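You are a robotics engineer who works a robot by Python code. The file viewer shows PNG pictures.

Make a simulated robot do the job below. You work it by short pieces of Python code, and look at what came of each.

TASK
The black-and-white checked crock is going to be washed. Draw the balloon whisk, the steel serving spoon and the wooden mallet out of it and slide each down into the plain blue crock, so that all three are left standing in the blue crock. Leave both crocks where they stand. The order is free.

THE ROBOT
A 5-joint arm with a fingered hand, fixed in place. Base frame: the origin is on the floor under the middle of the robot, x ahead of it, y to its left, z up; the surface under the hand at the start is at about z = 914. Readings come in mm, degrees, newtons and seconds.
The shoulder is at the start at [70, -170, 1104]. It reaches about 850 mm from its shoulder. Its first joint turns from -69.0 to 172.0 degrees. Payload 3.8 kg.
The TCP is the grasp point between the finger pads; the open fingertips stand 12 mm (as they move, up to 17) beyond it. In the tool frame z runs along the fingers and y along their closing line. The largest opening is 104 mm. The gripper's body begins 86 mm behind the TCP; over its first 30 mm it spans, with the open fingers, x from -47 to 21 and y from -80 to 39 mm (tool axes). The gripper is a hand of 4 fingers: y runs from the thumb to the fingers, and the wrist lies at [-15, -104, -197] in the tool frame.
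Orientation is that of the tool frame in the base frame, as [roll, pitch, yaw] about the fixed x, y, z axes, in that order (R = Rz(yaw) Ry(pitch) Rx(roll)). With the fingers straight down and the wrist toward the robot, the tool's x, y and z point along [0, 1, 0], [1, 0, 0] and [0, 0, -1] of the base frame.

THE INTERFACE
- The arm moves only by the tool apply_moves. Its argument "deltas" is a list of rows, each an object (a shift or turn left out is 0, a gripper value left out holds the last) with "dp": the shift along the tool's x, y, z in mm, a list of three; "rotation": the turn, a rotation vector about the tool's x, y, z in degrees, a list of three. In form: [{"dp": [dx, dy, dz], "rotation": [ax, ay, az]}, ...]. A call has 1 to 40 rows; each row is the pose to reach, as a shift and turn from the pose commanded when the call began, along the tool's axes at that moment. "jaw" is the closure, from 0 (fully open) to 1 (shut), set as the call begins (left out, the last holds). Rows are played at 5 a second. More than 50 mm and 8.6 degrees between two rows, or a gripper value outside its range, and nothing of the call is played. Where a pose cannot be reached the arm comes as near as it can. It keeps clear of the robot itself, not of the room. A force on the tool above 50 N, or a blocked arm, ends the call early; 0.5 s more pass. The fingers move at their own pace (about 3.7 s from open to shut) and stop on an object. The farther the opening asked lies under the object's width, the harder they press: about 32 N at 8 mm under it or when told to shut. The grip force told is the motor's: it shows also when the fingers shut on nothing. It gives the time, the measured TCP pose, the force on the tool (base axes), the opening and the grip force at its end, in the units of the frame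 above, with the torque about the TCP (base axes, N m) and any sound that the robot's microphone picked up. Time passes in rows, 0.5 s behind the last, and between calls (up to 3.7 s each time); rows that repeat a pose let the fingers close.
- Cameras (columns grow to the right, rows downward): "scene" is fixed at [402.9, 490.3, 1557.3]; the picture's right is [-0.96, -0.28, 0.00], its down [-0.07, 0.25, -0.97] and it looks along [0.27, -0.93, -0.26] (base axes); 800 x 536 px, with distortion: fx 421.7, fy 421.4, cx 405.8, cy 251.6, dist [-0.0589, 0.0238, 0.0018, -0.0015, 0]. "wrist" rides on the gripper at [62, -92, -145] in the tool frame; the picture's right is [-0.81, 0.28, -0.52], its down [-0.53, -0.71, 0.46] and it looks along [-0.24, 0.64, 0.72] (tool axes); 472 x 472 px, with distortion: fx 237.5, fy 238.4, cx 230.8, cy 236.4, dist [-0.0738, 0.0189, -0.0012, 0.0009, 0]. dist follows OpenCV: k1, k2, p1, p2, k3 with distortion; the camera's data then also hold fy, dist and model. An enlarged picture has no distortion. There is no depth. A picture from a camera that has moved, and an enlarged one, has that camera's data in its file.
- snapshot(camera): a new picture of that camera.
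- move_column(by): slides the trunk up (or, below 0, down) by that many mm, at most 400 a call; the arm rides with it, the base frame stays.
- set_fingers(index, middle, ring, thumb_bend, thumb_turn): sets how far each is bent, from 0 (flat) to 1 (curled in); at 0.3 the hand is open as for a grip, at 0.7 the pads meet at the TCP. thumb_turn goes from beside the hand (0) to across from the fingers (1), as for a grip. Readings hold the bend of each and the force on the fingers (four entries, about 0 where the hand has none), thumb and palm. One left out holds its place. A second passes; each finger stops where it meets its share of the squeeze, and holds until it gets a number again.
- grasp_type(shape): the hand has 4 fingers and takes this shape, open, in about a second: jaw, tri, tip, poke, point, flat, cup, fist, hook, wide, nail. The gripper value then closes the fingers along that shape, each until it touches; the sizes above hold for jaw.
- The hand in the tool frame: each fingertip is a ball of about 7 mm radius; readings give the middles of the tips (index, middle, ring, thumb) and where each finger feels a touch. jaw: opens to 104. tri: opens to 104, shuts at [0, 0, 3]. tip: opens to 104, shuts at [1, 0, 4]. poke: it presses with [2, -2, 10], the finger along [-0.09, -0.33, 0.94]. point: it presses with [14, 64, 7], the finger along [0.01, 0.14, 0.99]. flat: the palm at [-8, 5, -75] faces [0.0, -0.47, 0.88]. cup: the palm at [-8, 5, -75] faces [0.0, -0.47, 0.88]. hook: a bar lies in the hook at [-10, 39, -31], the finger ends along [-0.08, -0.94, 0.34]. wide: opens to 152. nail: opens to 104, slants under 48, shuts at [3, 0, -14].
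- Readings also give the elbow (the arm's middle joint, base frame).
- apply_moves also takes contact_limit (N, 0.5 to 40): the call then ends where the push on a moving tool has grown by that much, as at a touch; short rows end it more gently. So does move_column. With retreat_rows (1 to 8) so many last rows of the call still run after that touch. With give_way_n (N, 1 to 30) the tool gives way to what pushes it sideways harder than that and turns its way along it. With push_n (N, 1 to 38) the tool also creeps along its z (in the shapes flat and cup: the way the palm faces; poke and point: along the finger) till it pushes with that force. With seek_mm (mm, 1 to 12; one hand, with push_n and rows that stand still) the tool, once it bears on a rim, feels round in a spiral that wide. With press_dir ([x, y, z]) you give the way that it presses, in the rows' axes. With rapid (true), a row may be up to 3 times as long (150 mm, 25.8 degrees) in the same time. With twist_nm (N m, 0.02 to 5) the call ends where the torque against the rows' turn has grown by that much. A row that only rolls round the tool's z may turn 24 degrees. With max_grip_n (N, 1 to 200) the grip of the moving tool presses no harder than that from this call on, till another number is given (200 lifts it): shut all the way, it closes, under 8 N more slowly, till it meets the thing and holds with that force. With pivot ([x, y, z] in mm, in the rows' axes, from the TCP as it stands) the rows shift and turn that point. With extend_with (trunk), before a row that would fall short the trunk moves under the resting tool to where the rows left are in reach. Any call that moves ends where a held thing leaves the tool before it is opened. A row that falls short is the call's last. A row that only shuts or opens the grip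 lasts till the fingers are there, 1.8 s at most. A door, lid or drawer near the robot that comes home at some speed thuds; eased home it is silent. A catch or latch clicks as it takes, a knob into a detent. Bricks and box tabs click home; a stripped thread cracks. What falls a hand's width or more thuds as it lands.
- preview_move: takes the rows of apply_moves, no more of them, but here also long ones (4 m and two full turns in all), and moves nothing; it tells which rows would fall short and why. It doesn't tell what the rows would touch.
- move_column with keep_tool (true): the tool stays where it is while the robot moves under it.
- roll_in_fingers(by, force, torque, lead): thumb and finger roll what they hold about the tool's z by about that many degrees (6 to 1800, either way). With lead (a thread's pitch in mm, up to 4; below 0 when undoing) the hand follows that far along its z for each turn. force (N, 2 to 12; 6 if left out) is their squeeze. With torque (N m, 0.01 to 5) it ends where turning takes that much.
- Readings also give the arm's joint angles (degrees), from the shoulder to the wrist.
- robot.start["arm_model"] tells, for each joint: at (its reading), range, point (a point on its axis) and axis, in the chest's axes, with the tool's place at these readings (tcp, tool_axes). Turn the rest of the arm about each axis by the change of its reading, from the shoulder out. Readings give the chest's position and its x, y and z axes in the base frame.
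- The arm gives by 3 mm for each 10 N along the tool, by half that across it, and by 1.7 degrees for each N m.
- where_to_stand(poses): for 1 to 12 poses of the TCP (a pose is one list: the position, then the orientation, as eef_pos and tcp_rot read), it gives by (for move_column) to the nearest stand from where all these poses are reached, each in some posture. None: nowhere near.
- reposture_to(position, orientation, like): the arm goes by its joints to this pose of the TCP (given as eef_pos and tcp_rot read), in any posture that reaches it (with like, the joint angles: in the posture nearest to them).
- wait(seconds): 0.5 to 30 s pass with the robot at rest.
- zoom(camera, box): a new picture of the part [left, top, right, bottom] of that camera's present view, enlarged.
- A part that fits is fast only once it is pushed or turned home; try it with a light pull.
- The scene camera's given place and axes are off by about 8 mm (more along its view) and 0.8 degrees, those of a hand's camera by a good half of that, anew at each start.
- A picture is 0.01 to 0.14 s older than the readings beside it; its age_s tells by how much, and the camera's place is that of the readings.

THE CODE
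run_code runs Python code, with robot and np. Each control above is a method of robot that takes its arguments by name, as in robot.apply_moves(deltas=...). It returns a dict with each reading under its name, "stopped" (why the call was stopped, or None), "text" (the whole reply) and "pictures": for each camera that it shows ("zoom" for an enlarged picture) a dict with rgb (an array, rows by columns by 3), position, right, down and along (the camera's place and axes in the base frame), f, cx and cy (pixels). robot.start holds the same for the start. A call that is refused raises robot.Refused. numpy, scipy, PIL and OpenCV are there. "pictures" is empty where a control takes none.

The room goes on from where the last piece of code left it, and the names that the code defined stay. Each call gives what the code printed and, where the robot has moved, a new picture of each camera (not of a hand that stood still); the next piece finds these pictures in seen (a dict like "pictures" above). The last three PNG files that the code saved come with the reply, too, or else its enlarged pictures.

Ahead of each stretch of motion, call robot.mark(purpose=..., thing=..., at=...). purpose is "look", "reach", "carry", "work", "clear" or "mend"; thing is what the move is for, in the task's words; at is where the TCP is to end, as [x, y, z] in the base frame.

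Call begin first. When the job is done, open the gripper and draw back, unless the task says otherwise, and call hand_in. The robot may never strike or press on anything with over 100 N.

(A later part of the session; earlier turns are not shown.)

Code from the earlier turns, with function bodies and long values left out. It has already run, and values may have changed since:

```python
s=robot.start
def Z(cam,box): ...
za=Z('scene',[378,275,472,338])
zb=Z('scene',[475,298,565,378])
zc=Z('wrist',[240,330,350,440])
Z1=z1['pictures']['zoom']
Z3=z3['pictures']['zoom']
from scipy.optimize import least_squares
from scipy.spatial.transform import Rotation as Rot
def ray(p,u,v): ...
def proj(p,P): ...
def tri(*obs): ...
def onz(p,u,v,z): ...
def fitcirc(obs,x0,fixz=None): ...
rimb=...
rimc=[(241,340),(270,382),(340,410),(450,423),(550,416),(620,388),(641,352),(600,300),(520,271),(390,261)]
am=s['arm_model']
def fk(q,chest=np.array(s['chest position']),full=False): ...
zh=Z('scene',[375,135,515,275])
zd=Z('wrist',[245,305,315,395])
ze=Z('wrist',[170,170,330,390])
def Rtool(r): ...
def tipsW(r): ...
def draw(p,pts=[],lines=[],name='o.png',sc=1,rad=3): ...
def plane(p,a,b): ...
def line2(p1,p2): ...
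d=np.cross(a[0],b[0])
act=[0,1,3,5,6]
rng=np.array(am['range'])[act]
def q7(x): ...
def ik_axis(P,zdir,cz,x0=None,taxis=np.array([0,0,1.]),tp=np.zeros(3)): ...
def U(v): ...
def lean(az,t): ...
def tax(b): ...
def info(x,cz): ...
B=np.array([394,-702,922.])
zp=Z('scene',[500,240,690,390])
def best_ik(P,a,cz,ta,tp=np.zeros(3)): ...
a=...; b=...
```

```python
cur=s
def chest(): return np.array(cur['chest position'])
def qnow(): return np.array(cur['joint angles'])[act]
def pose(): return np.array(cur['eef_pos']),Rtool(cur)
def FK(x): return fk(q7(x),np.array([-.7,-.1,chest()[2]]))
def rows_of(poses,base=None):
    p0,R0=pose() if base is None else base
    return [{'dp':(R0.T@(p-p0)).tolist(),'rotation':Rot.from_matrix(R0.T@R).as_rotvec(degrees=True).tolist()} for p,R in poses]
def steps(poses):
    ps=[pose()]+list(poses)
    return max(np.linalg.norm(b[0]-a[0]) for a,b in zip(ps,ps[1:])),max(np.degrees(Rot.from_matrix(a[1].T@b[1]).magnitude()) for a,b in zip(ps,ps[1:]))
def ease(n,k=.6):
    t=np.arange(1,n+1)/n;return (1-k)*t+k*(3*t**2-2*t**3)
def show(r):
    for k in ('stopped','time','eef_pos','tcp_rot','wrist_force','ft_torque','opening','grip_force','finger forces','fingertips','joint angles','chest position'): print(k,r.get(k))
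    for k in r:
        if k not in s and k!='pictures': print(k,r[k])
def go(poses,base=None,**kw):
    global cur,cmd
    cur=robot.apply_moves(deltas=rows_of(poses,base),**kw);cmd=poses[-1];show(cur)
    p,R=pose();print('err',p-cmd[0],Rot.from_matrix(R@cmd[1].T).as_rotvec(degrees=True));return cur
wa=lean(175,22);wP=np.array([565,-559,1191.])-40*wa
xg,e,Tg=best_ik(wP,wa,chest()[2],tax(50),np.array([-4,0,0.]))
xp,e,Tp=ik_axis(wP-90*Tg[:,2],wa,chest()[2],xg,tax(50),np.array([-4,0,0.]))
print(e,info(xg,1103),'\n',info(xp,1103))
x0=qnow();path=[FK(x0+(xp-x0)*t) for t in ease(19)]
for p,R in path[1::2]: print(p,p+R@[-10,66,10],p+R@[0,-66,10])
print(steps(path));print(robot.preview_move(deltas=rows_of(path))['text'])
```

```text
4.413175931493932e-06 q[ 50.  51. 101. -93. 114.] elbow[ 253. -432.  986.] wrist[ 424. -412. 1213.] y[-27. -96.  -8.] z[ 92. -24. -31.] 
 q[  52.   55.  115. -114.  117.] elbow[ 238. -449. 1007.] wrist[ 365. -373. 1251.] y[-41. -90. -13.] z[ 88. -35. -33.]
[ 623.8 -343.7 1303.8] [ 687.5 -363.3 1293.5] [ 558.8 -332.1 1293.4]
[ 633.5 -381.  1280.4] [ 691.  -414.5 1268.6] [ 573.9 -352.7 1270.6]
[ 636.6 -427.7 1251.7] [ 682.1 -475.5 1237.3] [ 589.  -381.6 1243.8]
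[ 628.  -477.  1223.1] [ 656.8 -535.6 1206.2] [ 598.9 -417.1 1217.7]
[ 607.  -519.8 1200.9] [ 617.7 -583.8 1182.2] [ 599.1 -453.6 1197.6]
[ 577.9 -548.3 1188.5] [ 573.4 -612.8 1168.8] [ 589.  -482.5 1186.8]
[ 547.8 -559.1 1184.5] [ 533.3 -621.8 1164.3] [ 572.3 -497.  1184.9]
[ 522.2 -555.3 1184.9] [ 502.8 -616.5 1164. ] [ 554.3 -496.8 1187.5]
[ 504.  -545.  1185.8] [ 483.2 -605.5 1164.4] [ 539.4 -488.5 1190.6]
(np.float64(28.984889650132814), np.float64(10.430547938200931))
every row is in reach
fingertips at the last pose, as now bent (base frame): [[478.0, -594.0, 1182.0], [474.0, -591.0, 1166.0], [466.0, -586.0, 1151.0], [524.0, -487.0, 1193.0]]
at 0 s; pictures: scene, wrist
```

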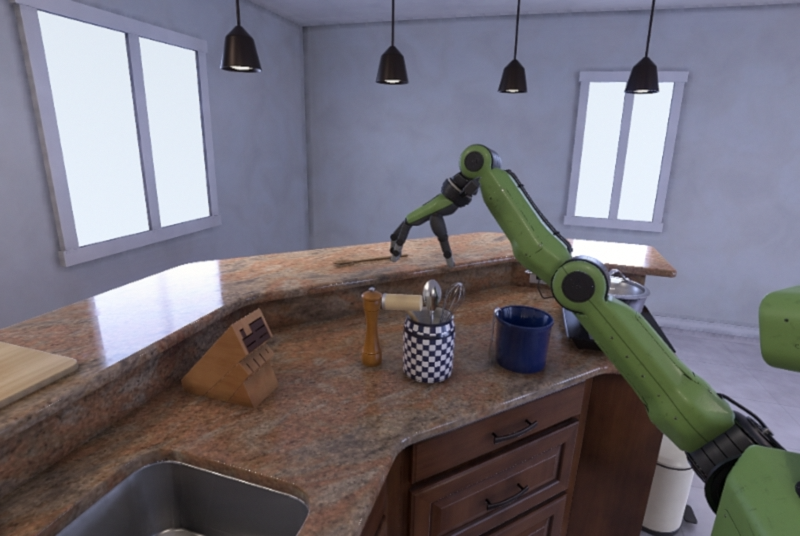

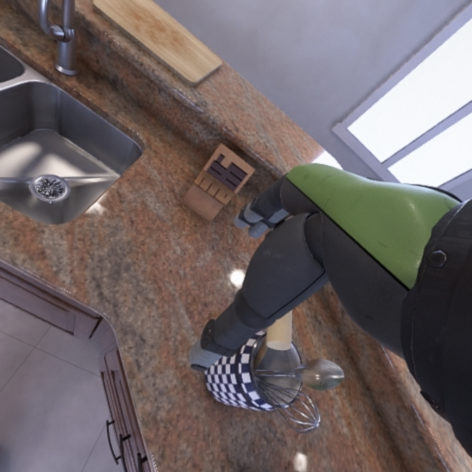

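```python
def ik_pos(P,xref,w=np.array([.02,.02,.02,1,1])):
    f=lambda x:np.r_[(FK(x)[0]-P)*10,(x-xref)*w]
    o=least_squares(f,np.clip(xref,rng[:,0]+.1,rng[:,1]-.1),bounds=(rng[:,0],rng[:,1]));return o.x
def bez(ps,t):
    ps=[np.array(p,float) for p in ps]
    while len(ps)>1: ps=[a*(1-t)+b*t for a,b in zip(ps,ps[1:])]
    return ps[0]
def free(x0,x1,ts,via=[]):
    return [ik_pos(bez([FK(x0)[0]]+via+[FK(x1)[0]],t),x0+(x1-x0)*t) for t in ts]
def seg(a,b,r,n=8): return [np.r_[np.array(a)*(1-t)+np.array(b)*t,r] for t in np.linspace(0,1,n)]
def handm(op):
    h=op/2+9;S=[]
    for x,z in((6,3),(-11,4),(-28,0)): S+=seg([x,h,z],[x,28+h*.45,z-30],9,5)+seg([x,28+h*.45,z-30],[x,30,-78],11,5)
    S+=seg([0,-h,2],[0,-22-h*.5,-45],10,6)+seg([0,-22-h*.5,-50],[0,-35,-90],17,4)
    S+=seg([-11,10,-105],[-15,-50,-130],33,4)+seg([-15,-60,-140],[-15,-104,-197],42,4)+[np.array([62,-92,-155,28])]
    return np.array(S)
def ring(c,r,z,t=4): return [np.array([c[0]+r*np.cos(a),c[1]+r*np.sin(a),z,t]) for a in np.linspace(0,2*np.pi,49)]
def clear(ps,obs,op):
    H=handm(op);out={}
    for n,O in obs.items():
        O=np.array(O);m=[]
        for p,R in ps:
            W=p+H[:,:3]@R.T;m.append((np.linalg.norm(W[:,None]-O[None,:,:3],axis=2)-H[:,3:4]-O[None,:,3]).min())
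        out[n]=(round(min(m)),int(np.argmin(m)))
    return out
obs={'whisk':seg(wP+15*wa,wP-20*wa,25),'mallet':seg([668,-508,1146],[750,-497,1146],24),'spoon':seg([655,-615,1105],[660,-635,1147],25),'chk':ring([648,-565],62,1088),'blue':ring([394,-702],80,1059)}
xs=free(x0,xp,ease(23,.5));path=[FK(x) for x in xs]
print(steps(path),clear(path,obs,104))
for x in xs[::4]: print(info(x,1103))
```

```text
(np.float64(15.330118678106246), np.float64(63.24648657720691)) {'whisk': (42, 16), 'mallet': (95, 8), 'spoon': (146, 17), 'chk': (121, 22), 'blue': (95, 22)}
q[ 127.   16.   12. -103.  -12.] elbow[ 311. -264. 1324.] wrist[ 509. -344. 1513.] y[100.  -5.  -2.] z[  -1.    5. -100.]
q[ 129.   21.    7. -105.    7.] elbow[ 297. -294. 1324.] wrist[ 500. -398. 1495.] y[ 92. -35. -16.] z[ -4.  32. -95.]
q[ 130.   29.    2. -108.   33.] elbow[ 278. -331. 1318.] wrist[ 482. -467. 1464.] y[ 65. -61. -45.] z[  5.  62. -78.]
q[  67.   40.  113. -110.   62.] elbow[ 319. -389. 1030.] wrist[ 365. -334. 1306.] y[ 15. -91.  39.] z[ 80. -12. -59.]
q[  60.   48.  115. -112.   89.] elbow[ 278. -423. 1014.] wrist[ 361. -353. 1278.] y[-15. -98.  15.] z[ 86. -20. -46.]
q[  54.   54.  115. -114.  110.] elbow[ 248. -444. 1008.] wrist[ 363. -367. 1257.] y[-35. -93.  -6.] z[ 88. -31. -36.]
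at 0 s; pictures: none, as the robot has not moved
```

```python
def free(x0,x1,via=[],reg=.6):
    ts=np.linspace(0,1,12)[1:-1];cp=[FK(x0)[0]]+list(via)+[FK(x1)[0]]
    c0=np.r_[x0+(x1-x0)/3,x0+2*(x1-x0)/3]
    f=lambda c:np.r_[np.concatenate([FK(bez([x0,c[:5],c[5:],x1],t))[0]-bez(cp,t) for t in ts]),reg*(c-c0)]
    c=least_squares(f,c0,bounds=(np.tile(rng[:,0],2)-.2,np.tile(rng[:,1],2)+.2)).x
    return [bez([x0,c[:5],c[5:],x1],t) for t in np.linspace(0,1,60)]
def timed(X,mm=30,deg=7,k=.5):
    X=np.array(X);P=[FK(x) for x in X]
    d=[np.linalg.norm([np.linalg.norm(b[0]-a[0])/mm,np.degrees(Rot.from_matrix(a[1].T@b[1]).magnitude())/deg,np.abs(xb-xa).max()/10],4)+1e-9 for a,b,xa,xb in zip(P,P[1:],X,X[1:])]
    S=np.r_[0,np.cumsum(d)];n=int(np.ceil(S[-1]*(1+k/2)))
    return [np.array([np.interp(t*S[-1],S,X[:,j]) for j in range(5)]) for t in ease(n,k)]
xs=timed(free(x0,xp),35,8);path=[FK(x) for x in xs]
print(len(xs),steps(path),clear(path,obs,104))
for x in xs[::3]: print(FK(x)[0],info(x,1103))
print(robot.preview_move(deltas=rows_of(path))['text'])
```

```text
27 (np.float64(18.251627407150302), np.float64(6.995281783698257)) {'whisk': (46, 19), 'mallet': (118, 26), 'spoon': (148, 20), 'chk': (121, 26), 'blue': (95, 26)}
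[ 618.8 -324.9 1320.2] q[ 125.   16.   17. -103.  -15.] elbow[ 320. -261. 1315.] wrist[ 509. -336. 1514.] y[100.  -2.   3.] z[   3.   -1. -100.]
[ 631.1 -345.4 1321.8] q[ 117.   17.   34. -106.  -12.] elbow[ 346. -269. 1275.] wrist[ 500. -342. 1503.] y[ 98. -12.  13.] z[ 13.  -3. -99.]
[ 629.5 -370.8 1312.8] q[ 106.   20.   56. -108.   -5.] elbow[ 369. -284. 1217.] wrist[ 476. -346. 1474.] y[ 92. -27.  27.] z[ 27.  -6. -96.]
[ 606.2 -397.7 1289.2] q[  93.   25.   80. -111.    8.] elbow[ 376. -311. 1147.] wrist[ 436. -344. 1424.] y[ 78. -48.  40.] z[ 41.  -8. -91.]
[ 571.1 -424.7 1259.1] q[  81.   32.   98. -113.   28.] elbow[ 359. -348. 1086.] wrist[ 395. -341. 1368.] y[ 53. -72.  45.] z[ 56. -10. -82.]
[ 543.7 -452.4 1236.5] q[  72.   39.  108. -114.   51.] elbow[ 329. -383. 1049.] wrist[ 371. -344. 1328.] y[ 25. -89.  38.] z[ 69. -11. -71.]
[ 525.  -481.7 1220.5] q[  65.   45.  113. -115.   73.] elbow[ 298. -411. 1029.] wrist[ 361. -352. 1300.] y[ -1. -97.  24.] z[ 79. -16. -59.]
[ 511.8 -509.3 1206.9] q[  59.   50.  114. -115.   93.] elbow[ 271. -431. 1017.] wrist[ 360. -362. 1279.] y[-22. -97.   8.] z[ 85. -23. -47.]
[ 502.4 -530.7 1193.8] q[  54.   54.  115. -114.  109.] elbow[ 249. -444. 1010.] wrist[ 363. -369. 1261.] y[-36. -93.  -6.] z[ 87. -31. -38.]
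every row is in reach
fingertips at the last pose, as now bent (base frame): [[478.0, -594.0, 1182.0], [474.0, -591.0, 1166.0], [466.0, -586.0, 1151.0], [524.0, -487.0, 1193.0]]
at 0 s; pictures: scene, wrist
```

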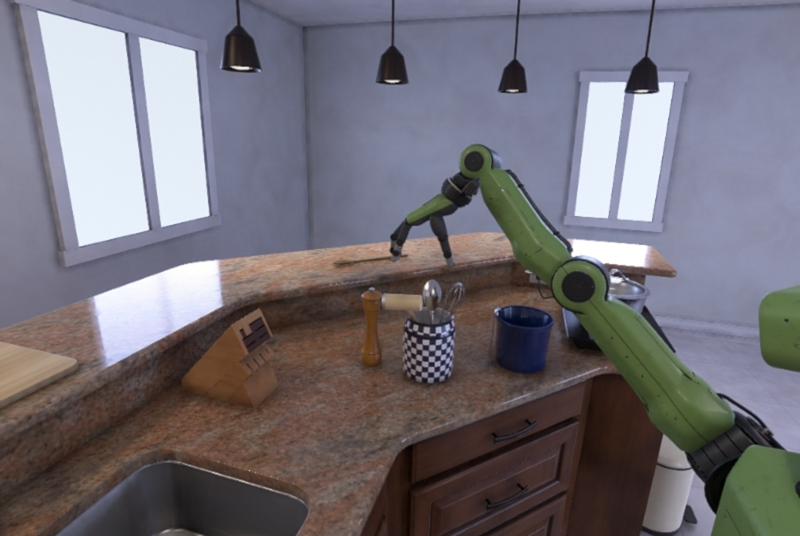

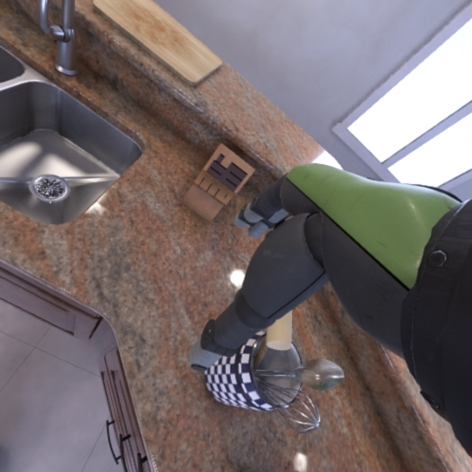

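```python
robot.mark(purpose='reach',thing='balloon whisk',at=path[-1][0].tolist())
r1=go(path,jaw=0.18)
zs1=Z('scene',[378,262,520,357]);zw1=Z('wrist',[90,230,330,470])
```

```text
stopped None
time 5.9
eef_pos [498.1, -539.3, 1185.8]
tcp_rot [-156.9, -69.1, -46.6]
wrist_force [0.2, -0.3, 0.0]
ft_torque [-0.01, 0.0, -0.01]
opening 86.5
grip_force 0.2
finger forces [0.0, 0.1, 0.0, 0.0, 0.0, 0.0]
fingertips [[6.1, 50.9, 3.2], [-12.4, 49.9, 3.9], [-27.3, 50.3, -0.1], [0.2, -51.3, 2.6]]
joint angles [51.5, 55.4, 0.0, 115.3, 0.0, -114.8, 117.7]
chest position [-0.8, -0.2, 1103.2]
joints allow a turn about the tool's z of [0.0, 0.0]
err [-0.1  0.8 -0.2] [ 0.3 -0.1 -0.3]
scene [378, 262, 520, 357] 2359.1 155.8 -57.5 (538, 800, 3)
wrist [90, 230, 330, 470] 434.6 278.2 11.9 (472, 472, 3)
at 6 s; pictures: scene, wrist, 017_zoom.png, 018_zoom.png
```

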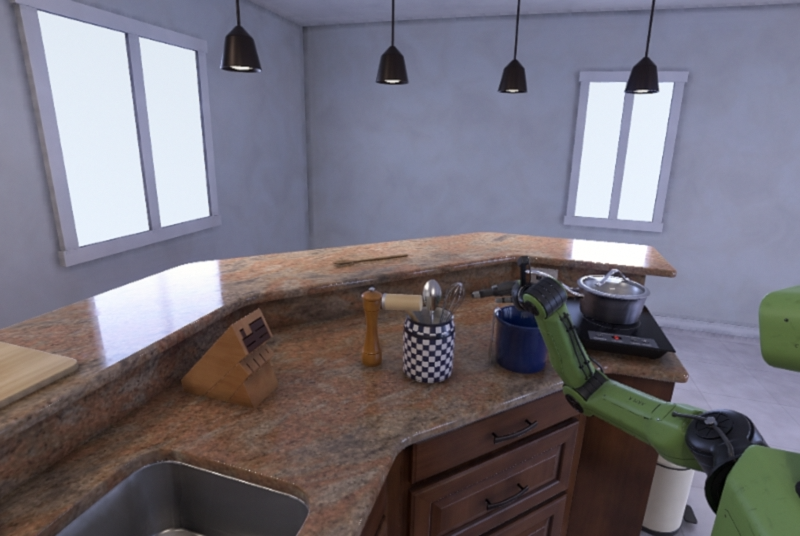

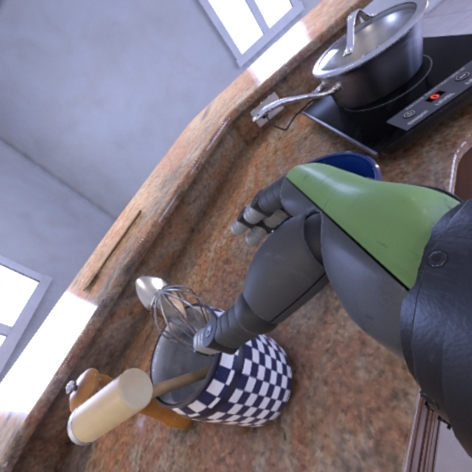

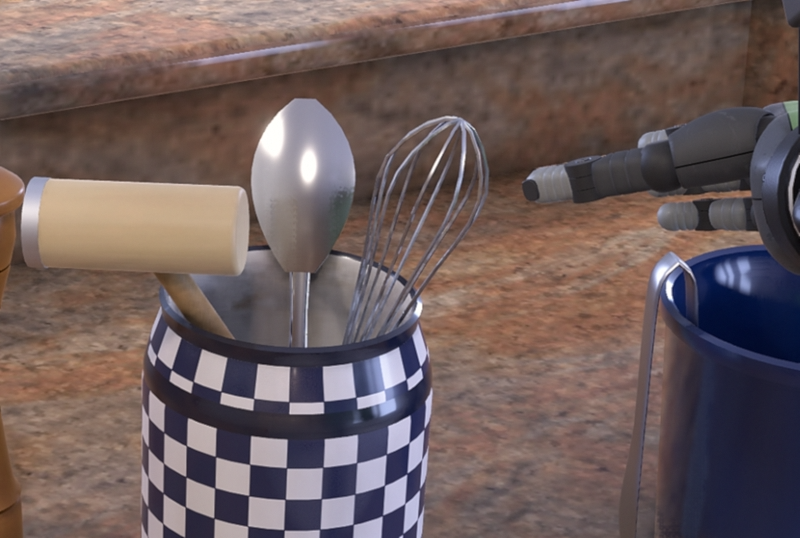

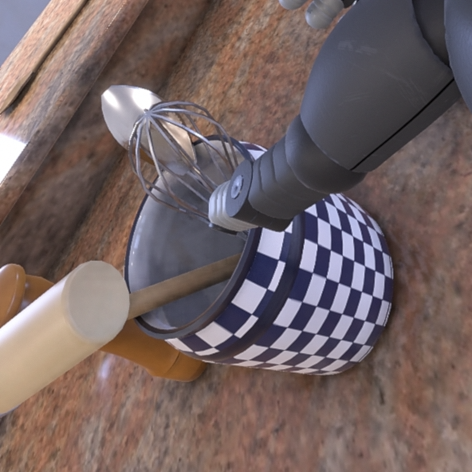

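```python
w1=seen['wrist'];sc1=seen['scene']
zw1a=Z('wrist',[125,262,235,372]);zw1b=Z('wrist',[55,330,195,470]);zw1c=Z('wrist',[245,0,471,200])
for n,p in(('a',zw1a),('b',zw1b),('c',zw1c)): draw(p,name=n+'.png',sc=2)
```

```text
wrist [125, 262, 235, 372] 974.5 453.1 -104.7 (472, 472, 3)
wrist [55, 330, 195, 470] 711.5 575.8 -283.7 (472, 472, 3)
wrist [245, 0, 471, 200] 462.4 -27.8 508.3 (472, 472, 3)
at 6 s; pictures: a.png, b.png, c.png
```

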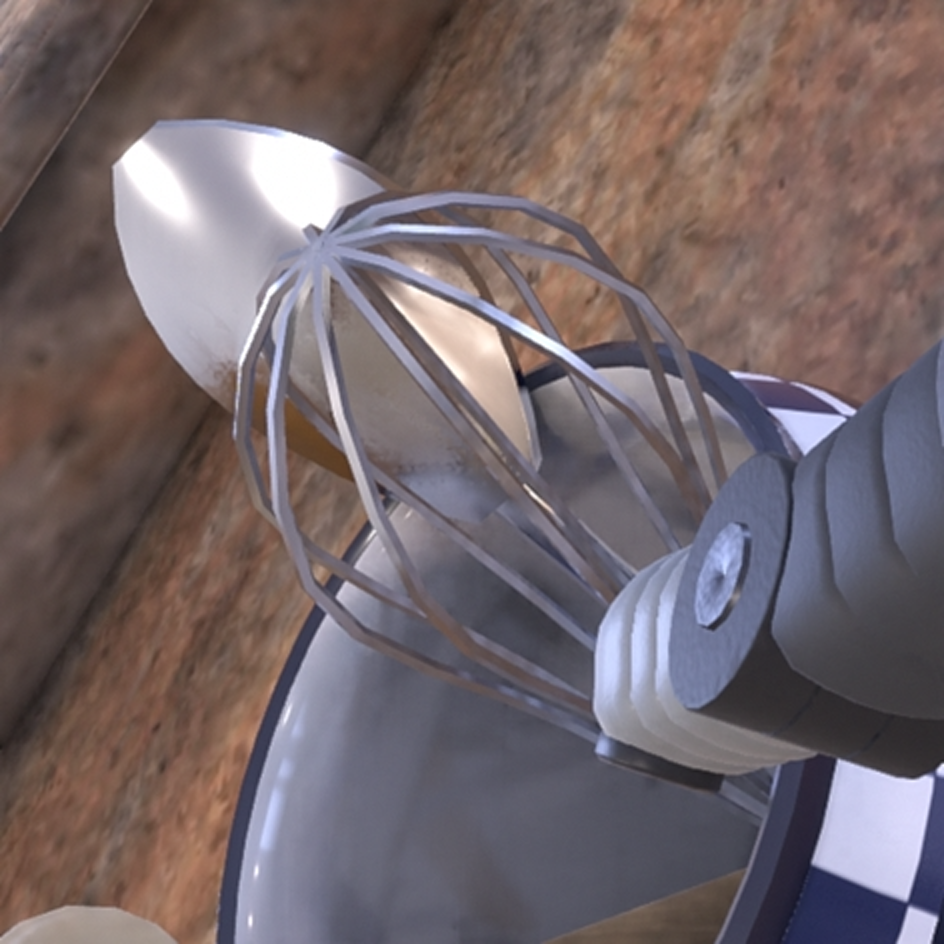

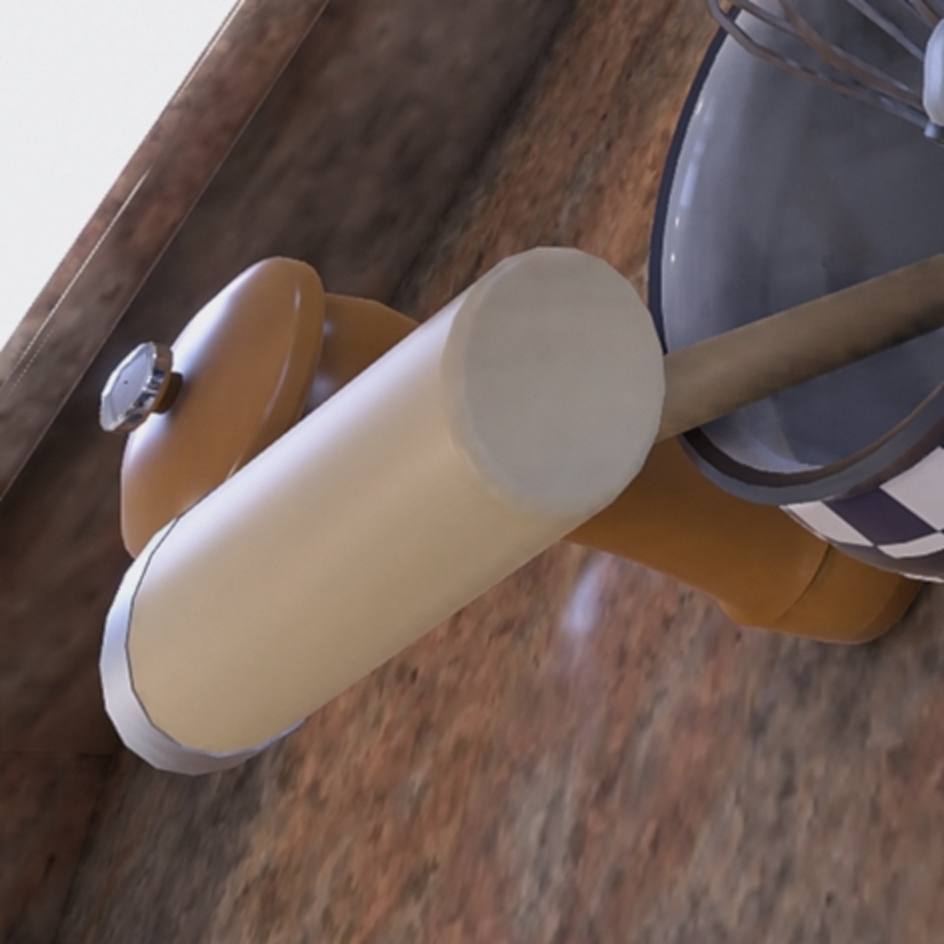

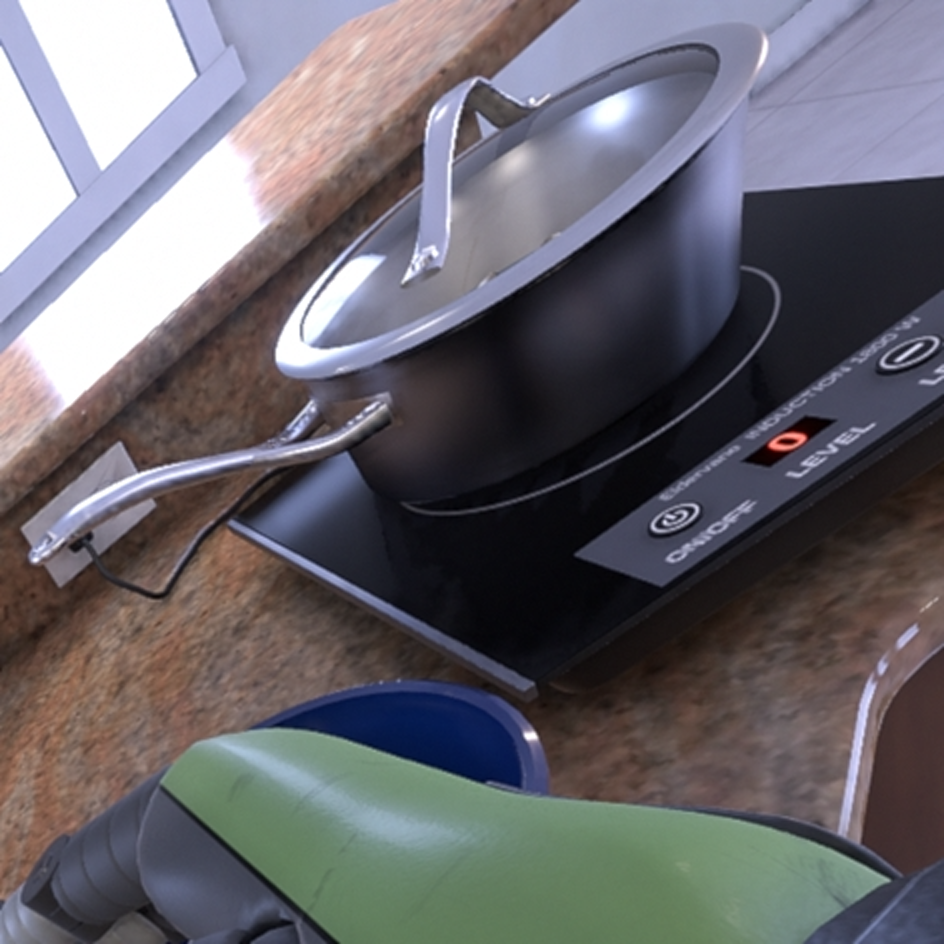

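```python
zs1b=Z('scene',[520,255,695,375]);zs1c=Z('scene',[465,270,535,317])
draw(zs1b,name='a.png',sc=1.5);draw(zs1c,list(tipsW(r1)),name='b.png')
zw1d=Z('wrist',[140,300,305,440]);draw(zw1d,list(tipsW(r1)),name='c.png',sc=2)
```

```text
scene [520, 255, 695, 375] 1836.5 -498.2 -13.6 (538, 800, 3)
scene [465, 270, 535, 317] 4759.4 -669.3 -206.7 (538, 800, 3)
wrist [140, 300, 305, 440] 641.7 260.7 -141.4 (472, 472, 3)
at 6 s; pictures: a.png, b.png, c.png
```

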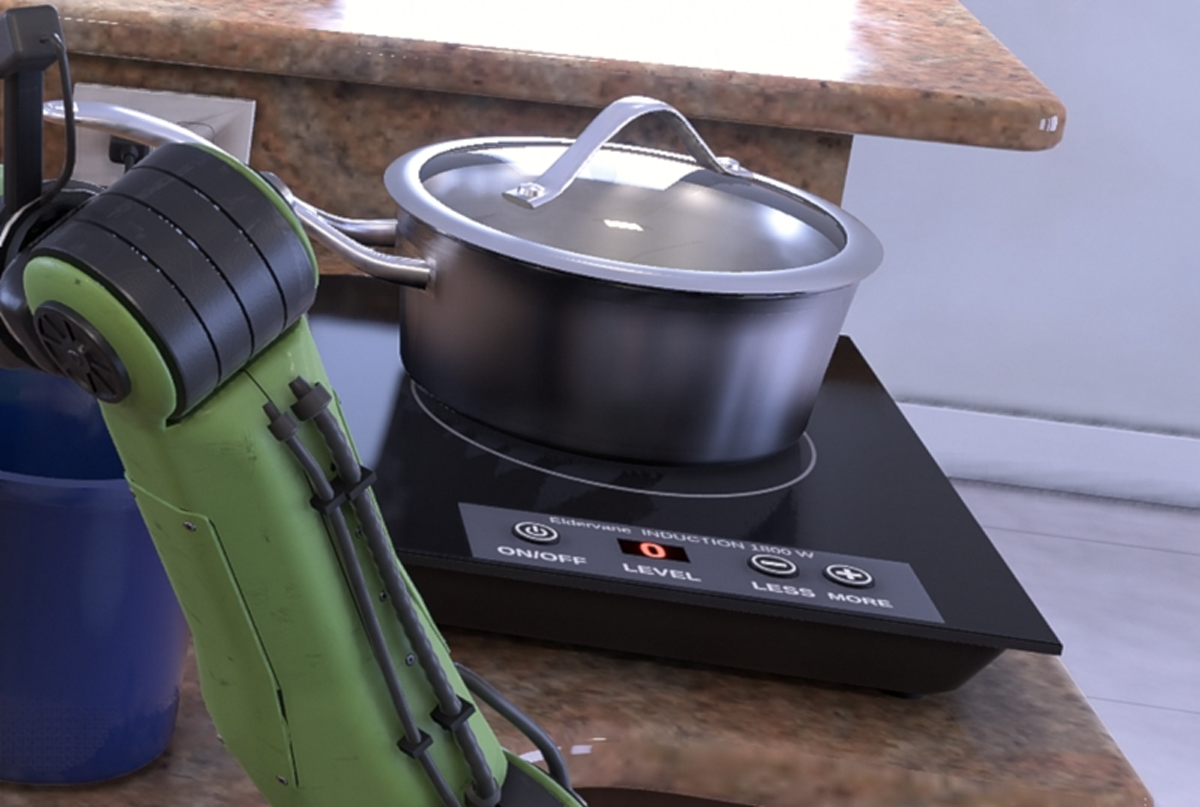

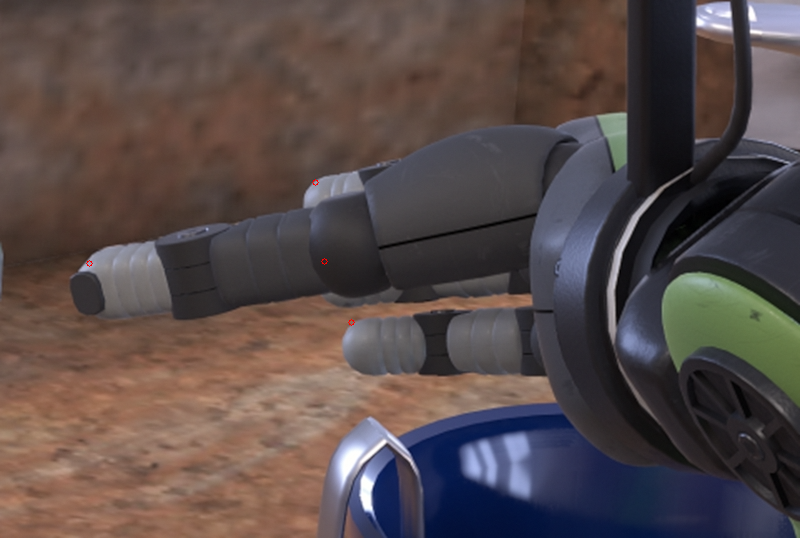

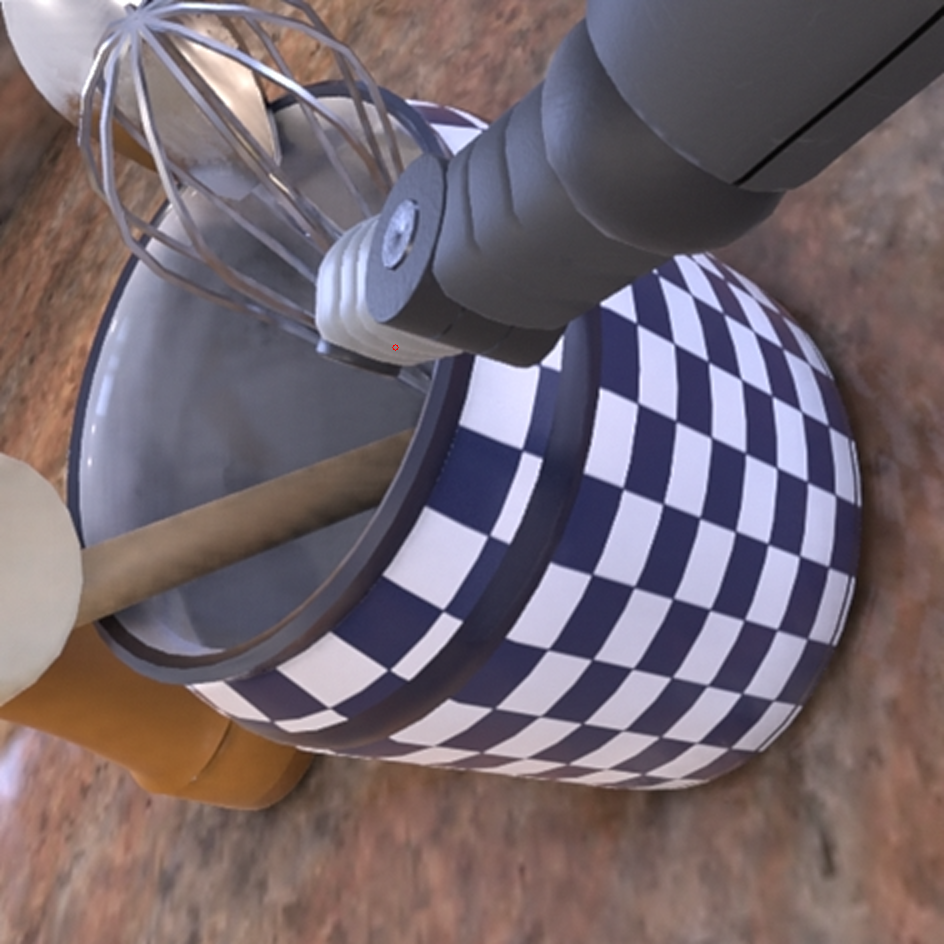

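```python
h=lambda p,u,v,k=2:(p,(u+.5)/k-.5,(v+.5)/k-.5)
for p in (zc,zd,ze,Z3,s['pictures']['wrist']): p['R']=Rtool(s)
for p in (zw1,zw1a,zw1b,zw1c,zw1d,w1): p['R']=Rtool(r1)
cal=np.zeros(12)
def C(p,c=None):
    c=cal if c is None else c;q=dict(p)
    if 'R' in p: dp=p['R']@c[6:9];dr=Rot.from_rotvec(p['R']@c[9:12],degrees=True)
    else: dp=c[:3];dr=Rot.from_rotvec(c[3:6],degrees=True)
    q['position']=np.array(p['position'])+dp
    for k in('right','down','along'): q[k]=dr.apply(np.array(p[k]))
    return q
PT={'wtop':[(za,697,71),(zc,326,398),h(zw1a,320,250)],
'stipL':[(za,447,38),(zc,425,172),h(zw1a,114,167)],'stipR':[(za,478,39),(zc,431,204),h(zw1a,158,122)],
'sneckL':[(za,433,301),h(zd,617,661),h(zw1a,478,522)],'sneckR':[(za,478,302),h(zd,620,752),h(zw1a,540,468)],
'mend':[(za,368,239),h(zd,452,418),h(zw1b,562,376)],'knob':[(Z1,181,95),h(zw1b,126,383)],
'on':[h(zs1b,536,530,1.5),h(zw1c,674,516)],'zero':[h(zs1b,653,551,1.5),h(zw1c,788,442)],'less':[h(zs1b,773,565,1.5),h(zw1c,908,352)],
'pc':[h(zs1b,473,556,1.5),h(zw1c,662,587)],'riv':[h(zs1b,530,190,1.5),h(zw1c,424,260)],'poth':[(zs1c,698,20),h(zw1c,33,558)],
'outlet':[h(zs1b,256,101,1.5),h(zw1c,121,442)],'win':[(sc1,663,232),h(zw1c,246,82)]}
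t0=tipsW(s);t1=tipsW(r1)
KN=[(h(zh,308,717,1.5),t0[0]),(h(zh,628,745,1.5),t0[3]),((zs1c,370,347),t1[2]),((zs1c,331,206),t1[0]),((zs1c,105,282),t1[3]),(h(ze,428,218),t0[0]),(h(ze,490,260),t0[1]),(h(ze,255,805),t0[3])]
def T3(os_,c=None): return tri(*[(C(p,c),u,v) for p,u,v in os_])
def res(c):
    r=[c[:3]/7,c[3:6]/.6,c[6:9]/3.5,c[9:]/.35]
    for n,os_ in PT.items():
        P,_=T3(os_,c)
        for p,u,v in os_:
            o,d=ray(C(p,c),u,v);r.append(np.cross(P-o,d)/(.5+.0012*np.linalg.norm(P-o)))
    for (p,u,v),P in KN:
        o,d=ray(C(p,c),u,v);r.append(np.cross(P-o,d)/2.5)
    return np.concatenate(r)
o=least_squares(res,cal);cal=o.x;print(np.round(cal,2).tolist(),o.cost)
W={n:T3(v)[0] for n,v in PT.items()}
for n,v in PT.items(): print(n,*T3(v))
def pl(p,a,b,k=1): return plane(C(p),np.array(a)/k,np.array(b)/k)
def lineN(*ps):
    N=np.array([p[0] for p in ps]);d=np.linalg.svd(N)[2][-1];d*=np.sign(d[2])
    xy=np.linalg.lstsq(N[:,:2],np.array([p[1] for p in ps])-N[:,2]*1088,rcond=None)[0];P=np.r_[xy,1088]
    print(P,d*100,'tilt',np.degrees(np.arccos(d[2])).round(1),'az',np.degrees(np.arctan2(d[1],d[0])).round(),'foot',P+d*(922-1088)/d[2]);return P,d
wl=lineN(pl(za,(697,71),(560,400)),pl(zc,(326,398),(72,203)),pl(zw1a,(320,250),(660,610),2))
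ml=lineN(pl(za,(261,305),(328,392)),pl(zd,(160,192),(100,315)),pl(zw1d,(85,587),(395,468),2))
rimw=[(x/2,y/2) for x,y in[(68,470),(85,365),(130,260),(330,81),(400,100),(455,430),(410,535),(330,630),(250,677),(170,682),(110,645)]]
print('chk rim',fitcirc([(C(za),rimc),(C(zw1d),rimw),(C(zc),[(58,60),(46,130),(50,200),(80,270),(130,312),(180,325),(230,298),(260,235),(256,130),(225,60)])],[650,-560,1088,62]))
print('chk base',fitcirc([(C(Z1),[(312,445),(335,468),(370,482),(415,487),(460,482),(490,469),(508,448)])],[650,-560,914,60],914))
print('blue base',fitcirc([(C(zb),[(229,405),(250,442),(300,475),(380,499),(450,506),(520,497),(565,468)])],[400,-700,914,70],914))
print('blue rim',fitcirc([(C(zb),rimb),(C(zw1c),[(x/2,y/2) for x,y in[(270,717),(330,692),(410,679),(480,690),(530,725),(549,780)]])],[400,-700,1060,80]))
```

```text
[8.15, 0.87, 5.45, -0.03, 0.99, 0.14, -3.05, -1.06, 0.88, 0.29, -0.59, -0.07] 8.453357464700353
wtop [ 569.4 -564.8 1193.1] [0.3, 0.4, 0.2]
stipL [ 671.6 -660.2 1161.1] [0.3, 0.5, 0.3]
stipR [ 660.7 -663.5 1160.9] [0.5, 0.5, 0.2]
sneckL [ 663.8 -618.6 1081.1] [0.2, 0.3, 0.5]
sneckR [ 648.7 -621.7 1081.2] [0.2, 0.5, 0.4]
mend [ 663.4 -520.7 1141.6] [0.6, 0.6, 0.2]
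knob [ 820.6 -567.1 1147.8] [0.6, 0.6]
on [ 152.4 -869.   963.8] [0.3, 0.3]
zero [ 100.2 -868.6  960.9] [0.1, 0.1]
less [  47.5 -869.6  962. ] [0.6, 0.6]
pc [ 185.2 -832.3  961.9] [0.1, 0.1]
riv [  151.  -1022.1  1087.8] [0.4, 0.4]
poth [  399.5 -1051.1  1096.6] [0.3, 0.3]
outlet [  260.  -1419.7  1005.6] [1.2, 1.2]
win [ -764.1 -3593.9   818.9] [0.2, 0.2]
[ 605.8 -565.5 1088. ] [-32.8   1.   94.5] tilt 19.1 az 178.0 foot [ 663.4 -567.2  922. ]
[ 684.7 -535.3 1088. ] [48.5 32.1 81.4] tilt 35.5 az 34.0 foot [ 585.9 -600.7  922. ]
chk rim (array([ 649.2, -569.9, 1089.1,   65.9]), array([-0. ,  1. , -0.1, -1.9, -0.6, -0.6, -1.2, -0.8,  0.2,  1.6, -0.5,
        1. , -0. ,  0. , -0.6,  3.5,  3.4,  1. , -1.2, -2.4, -2.1,  1.4,
       -0.4,  1. ,  0.6, -1.8, -1.2, -0.3,  0.7,  0.3, -0.2]))
chk base (array([ 653.1, -575.3,  914. ,   71.4]), array([-0.3,  0.4,  0.3, -0.6,  0. ,  0.1,  0.1]))
blue base (array([ 395.2, -713.6,  913.7,   76.7]), array([-0.6,  0.5,  0.7, -0.6, -0.4,  0.2,  0.2]))
blue rim (array([ 395.5, -711.9, 1060.9,   84.6]), array([-1. ,  1.2,  1.2, -0. ,  0.1, -0.2, -1.1,  0.4,  1.4,  1.1, -0.2,
       -0.4, -0.1, -1. , -0.4,  0.3, -0.3, -0.7, -0.4,  0. ]))
at 6 s; pictures: none, as the robot has not moved
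```

```python
wa=wl[1];wP=W['wtop']-42*wa;wt=np.array([-4,0,-1.]);wax=tax(50)
def IK(P,a,ta,tp,x0=None):
    x,e,T=ik_axis(np.array(P,float),a,chest()[2],np.clip(qnow() if x0 is None else x0,rng[:,0]+.01,rng[:,1]-.01),ta,tp)
    if e>1: print('IK miss',round(e,1),P)
    return x
xg=IK(wP,wa,wax,wt);print(info(xg,1103))
xs=timed(free(qnow(),xg),18,6,.7);path=[FK(x) for x in xs]
obs.update(whisk=seg(wP+15*wa,wP-10*wa,25),mallet=seg([680,-518,1141],[750,-508,1141],24),spoon=seg([658,-630,1103],[664,-650,1140],25),chk=ring([649,-570],62,1088),blue=ring([395.5,-712],81,1060))
print(len(xs),steps(path),clear(path,obs,86))
robot.mark(purpose='reach',thing='balloon whisk',at=path[-1][0].tolist())
r2=go(path)
def ZW(box):
    p=Z('wrist',box);p['R']=Rtool(cur);return C(p)
def ZS(box): return C(Z('scene',box))
a=ZS([400,262,500,329]);b=ZW([130,190,330,390])
```

```text
q[ 53.  49.  98. -94. 110.] elbow[ 264. -427.  993.] wrist[ 431. -419. 1223.] y[-27. -96.  -8.] z[ 90. -22. -36.]
8 (np.float64(16.043158912335723), np.float64(1.6496522751191334)) {'whisk': (16, 7), 'mallet': (47, 7), 'spoon': (60, 7), 'chk': (39, 7), 'blue': (102, 1)}
stopped None
time 8.3
eef_pos [586.7, -566.4, 1156.9]
tcp_rot [-167.7, -68.2, -27.3]
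wrist_force [1.1, -0.3, 0.3]
ft_torque [-0.01, 0.0, -0.03]
opening 86.5
grip_force 0.0
finger forces [0.0, 0.1, 0.0, 0.0, 0.0, 0.1]
fingertips [[6.1, 50.9, 3.2], [-12.4, 49.9, 3.9], [-27.3, 50.3, -0.1], [0.2, -51.3, 2.6]]
joint angles [52.4, 49.4, 0.0, 98.3, 0.0, -94.1, 109.9]
chest position [-0.8, -0.3, 1103.2]
joints allow a turn about the tool's z of [10.0, 0.0]
err [ 1.3 -0.3  0.2] [-0.3 -0.  -0. ]
scene [400, 262, 500, 329] 3355.9 46.4 -82.3 (538, 800, 3)
wrist [130, 190, 330, 390] 537.3 238.4 107.9 (472, 472, 3)
at 8 s; pictures: scene, wrist, 027_zoom.png, 028_zoom.png
```

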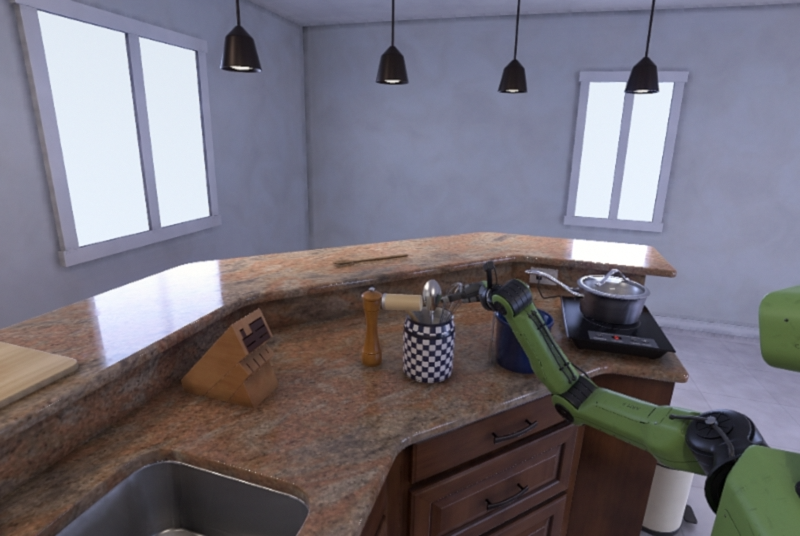

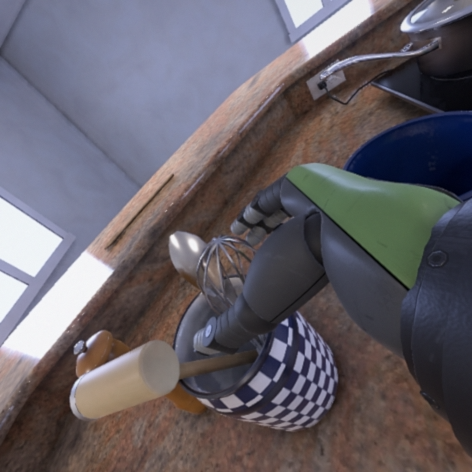

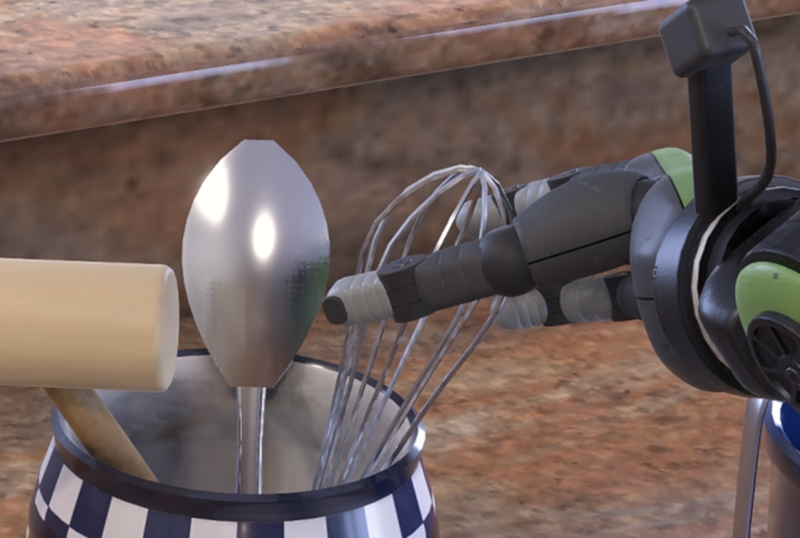

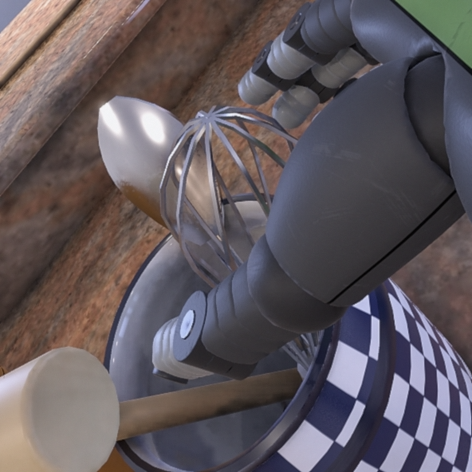

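```python
print(proj(b,W['wtop']),proj(b,W['stipL']),proj(b,W['mend']))
zw2=b;zw2m=ZW([55,310,215,440])
robot.mark(purpose='reach',thing='balloon whisk',at=cur['eef_pos'])
def hold(n,**kw):
    global cur
    cur=robot.apply_moves(deltas=[{'dp':[0,0,0]}]*n,**kw);show(cur);return cur
r3=hold(1,jaw=1.0,max_grip_n=15)
a=ZS([400,262,500,329]);b=ZW([130,190,330,390])
```

```text
[[206.7 115.6]] [[100.  107.8]] [[ 75.5 404.6]]
wrist [55, 310, 215, 440] 645.3 515.3 -162.0 (472, 472, 3)
stopped None
time 11.4
eef_pos [585.5, -565.7, 1155.5]
tcp_rot [-167.7, -68.1, -27.2]
wrist_force [0.3, 0.5, -0.5]
ft_torque [0.03, -0.01, 0.04]
opening 35.4
grip_force 10.4
finger forces [6.6, 3.3, 1.7, 0.0, 10.6, 0.0]
fingertips [[5.7, 22.0, 3.8], [-10.7, 22.3, 3.8], [-27.7, 17.2, 0.2], [0.6, -30.0, 3.3]]
joint angles [52.3, 49.4, 0.0, 98.4, 0.0, -94.2, 110.0]
chest position [-0.7, -0.2, 1103.2]
mean force [0.05, 0.06, 0.12]
touch [[6.5, 17.6, 3.3], [-10.8, 17.5, 1.5], [-24.3, 13.6, 1.7], [-1.2, -25.4, 0.3]]
joints allow a turn about the tool's z of [10.0, 0.0]
scene [400, 262, 500, 329] 3355.9 46.4 -82.3 (538, 800, 3)
wrist [130, 190, 330, 390] 537.3 238.4 107.9 (472, 472, 3)
at 11 s; pictures: scene, wrist, 030_zoom.png, 032_zoom.png, 033_zoom.png
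```

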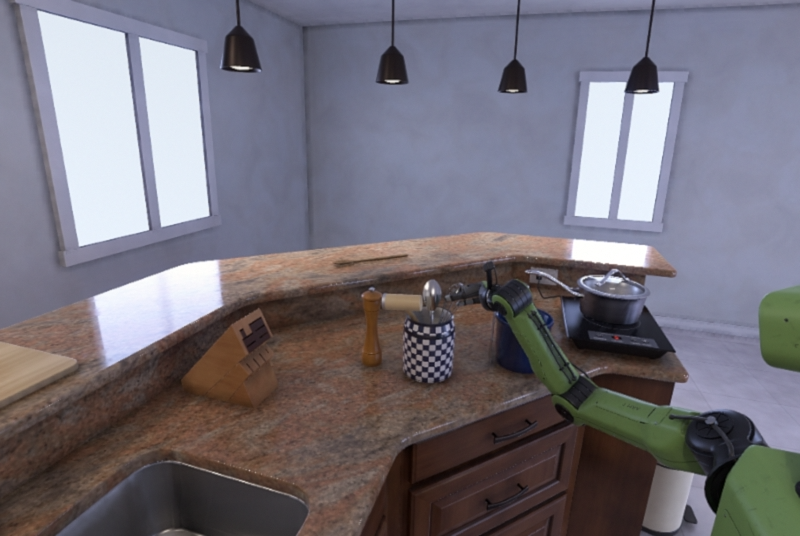

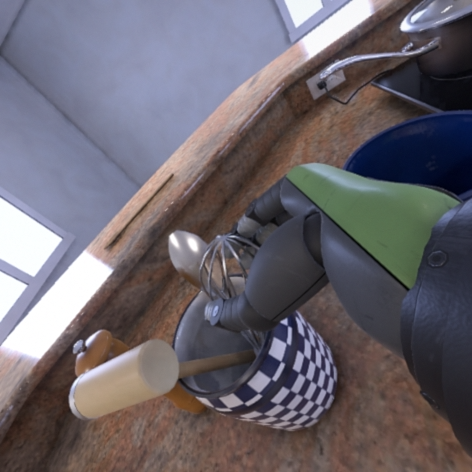

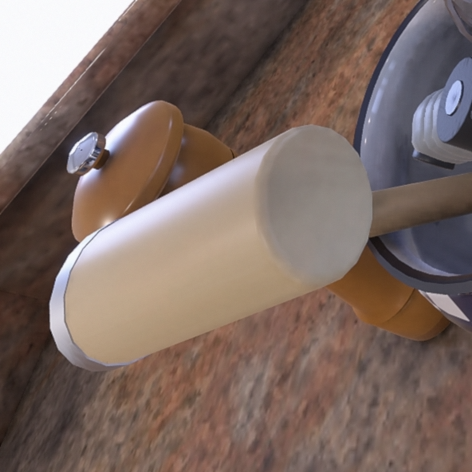

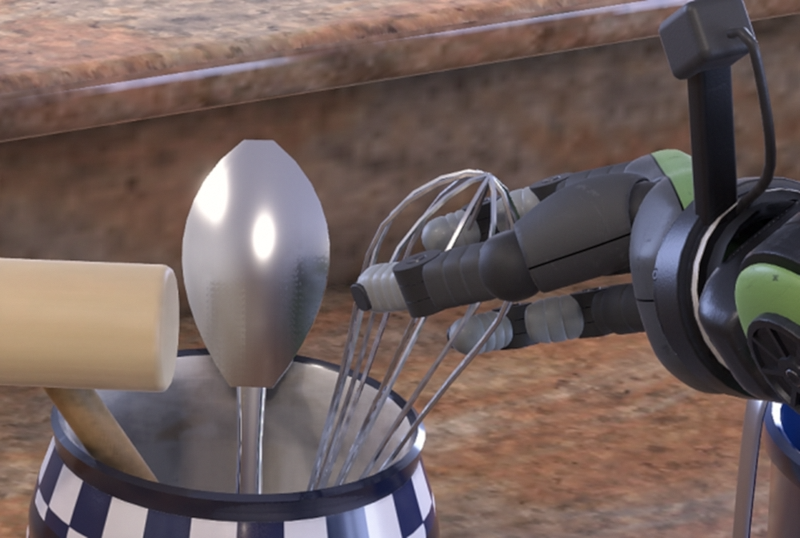

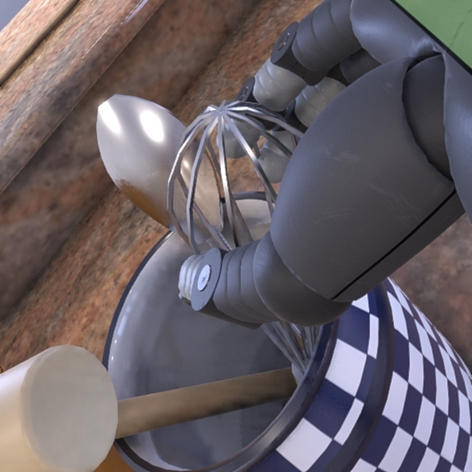

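```python
top,e=tri((a,487,176),(b,222,111));print(top,e)
wl2=lineN(plane(a,(487,176),(343,480)),plane(b,(222,111),(308,378)))
p,R=pose();wa=wl2[1];wax=R.T@wa;wt=R.T@(top-p);print(wax*100,wt)
xs=[qnow()]
a1=lean(180,9);top1=np.array([622,-563,1088])+a1*235
for t in np.linspace(0,1,20)[1:]:
    aa=U(wa*(1-t*t)+a1*t*t);pv=wl2[0]*(1-t*t)+np.array([622,-563,1088])*t*t
    L0=np.linalg.norm(top-wl2[0]);xs.append(IK(pv+aa*(L0+(235-L0)*t),aa,wax,wt,xs[-1]))
xs=timed(xs,12,5,.6);path=[FK(x) for x in xs]
print(len(xs),steps(path),info(xs[-1],1103),path[-1][0],clear(path,obs,40))
for cz in (1180,1220):
  for az in (-150,-135,-120):
    for tl in (20,26):
        aa=lean(az,tl);x,e,T=best_ik(np.array([395,-712,925])+280*aa,aa,cz,wax,wt);print(cz,az,tl,round(e),info(x,cz))
  x,e,T=best_ik([395,-712,1085+285],[0,0,1],cz,wax,wt);print('above',round(e),info(x,cz))
```

```text
[ 566.3 -565.2 1190.4] [1.0, 1.0]
[ 605.9 -554.2 1088. ] [-34.8 -16.5  92.3] tilt 22.6 az -155.0 foot [ 668.4 -524.4  922. ]
[ 76.9  17.9 -61.3] [ 25.9   2.  -30.2]
16 (np.float64(11.428363827014925), np.float64(2.507633245748947)) q[ 79.  43.  82. -90.  71.] elbow[ 319. -401. 1085.] wrist[ 421. -447. 1347.] y[ -2. -98.  18.] z[ 87. -10. -48.] [ 598.7 -568.  1283. ] {'whisk': (-13, 2), 'mallet': (57, 0), 'spoon': (63, 1), 'chk': (34, 0), 'blue': (114, 1)}
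1180 -150 20 17 q[  44.   73.   72. -115.  131.] elbow[ 159. -495. 1130.] wrist[ 370. -603. 1287.] y[-95. -26. -15.] z[ 29. -68. -67.]
1180 -150 26 20 q[  49.   73.   65. -115.  132.] elbow[ 164. -494. 1138.] wrist[ 356. -636. 1294.] y[-96. -15. -23.] z[ 27. -65. -71.]
1180 -135 20 0 q[  48.   72.   70. -114.  122.] elbow[ 166. -493. 1133.] wrist[ 366. -613. 1296.] y[-93. -34. -14.] z[ 32. -61. -73.]
1180 -135 26 0 q[  54.   72.   62. -112.  122.] elbow[ 171. -493. 1142.] wrist[ 350. -646. 1302.] y[-94. -26. -21.] z[ 33. -56. -76.]
1180 -120 20 0 q[  52.   71.   66. -107.  113.] elbow[ 174. -491. 1135.] wrist[ 363. -627. 1299.] y[-87. -47. -12.] z[ 39. -53. -75.]
1180 -120 26 0 q[  59.   71.   56. -103.  110.] elbow[ 180. -490. 1147.] wrist[ 346. -661. 1304.] y[-87. -45. -20.] z[ 42. -47. -78.]
above 0 q[  70.   68.   85. -101.   76.] elbow[ 197. -485. 1166.] wrist[ 311. -536. 1422.] y[-45. -87.  18.] z[ 64. -46. -61.]
1220 -150 20 18 q[  40.   71.   70. -115.  136.] elbow[ 162. -491. 1155.] wrist[ 384. -611. 1288.] y[-97. -19. -14.] z[ 23. -69. -69.]
1220 -150 26 20 q[  47.   71.   61. -115.  137.] elbow[ 170. -490. 1165.] wrist[ 370. -646. 1296.] y[-97.  -6. -22.] z[ 21. -64. -74.]
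1220 -135 20 0 q[  44.   71.   67. -114.  128.] elbow[ 169. -490. 1159.] wrist[ 381. -619. 1299.] y[-96. -26. -12.] z[ 26. -62. -74.]
1220 -135 26 0 q[  50.   70.   58. -112.  127.] elbow[ 175. -489. 1169.] wrist[ 365. -653. 1305.] y[-96. -18. -19.] z[ 26. -56. -78.]
1220 -120 20 0 q[  47.   70.   64. -107.  119.] elbow[ 175. -488. 1161.] wrist[ 379. -630. 1301.] y[-91. -40. -10.] z[ 33. -55. -77.]
1220 -120 26 0 q[  54.   69.   54. -103.  116.] elbow[ 183. -487. 1174.] wrist[ 362. -665. 1306.] y[-91. -37. -18.] z[ 36. -48. -80.]
above 0 q[  58.   72.   89. -104.   89.] elbow[ 175. -492. 1189.] wrist[ 335. -526. 1422.] y[-57. -80.  18.] z[ 57. -54. -61.]
at 11 s; pictures: none, as the robot has not moved
```

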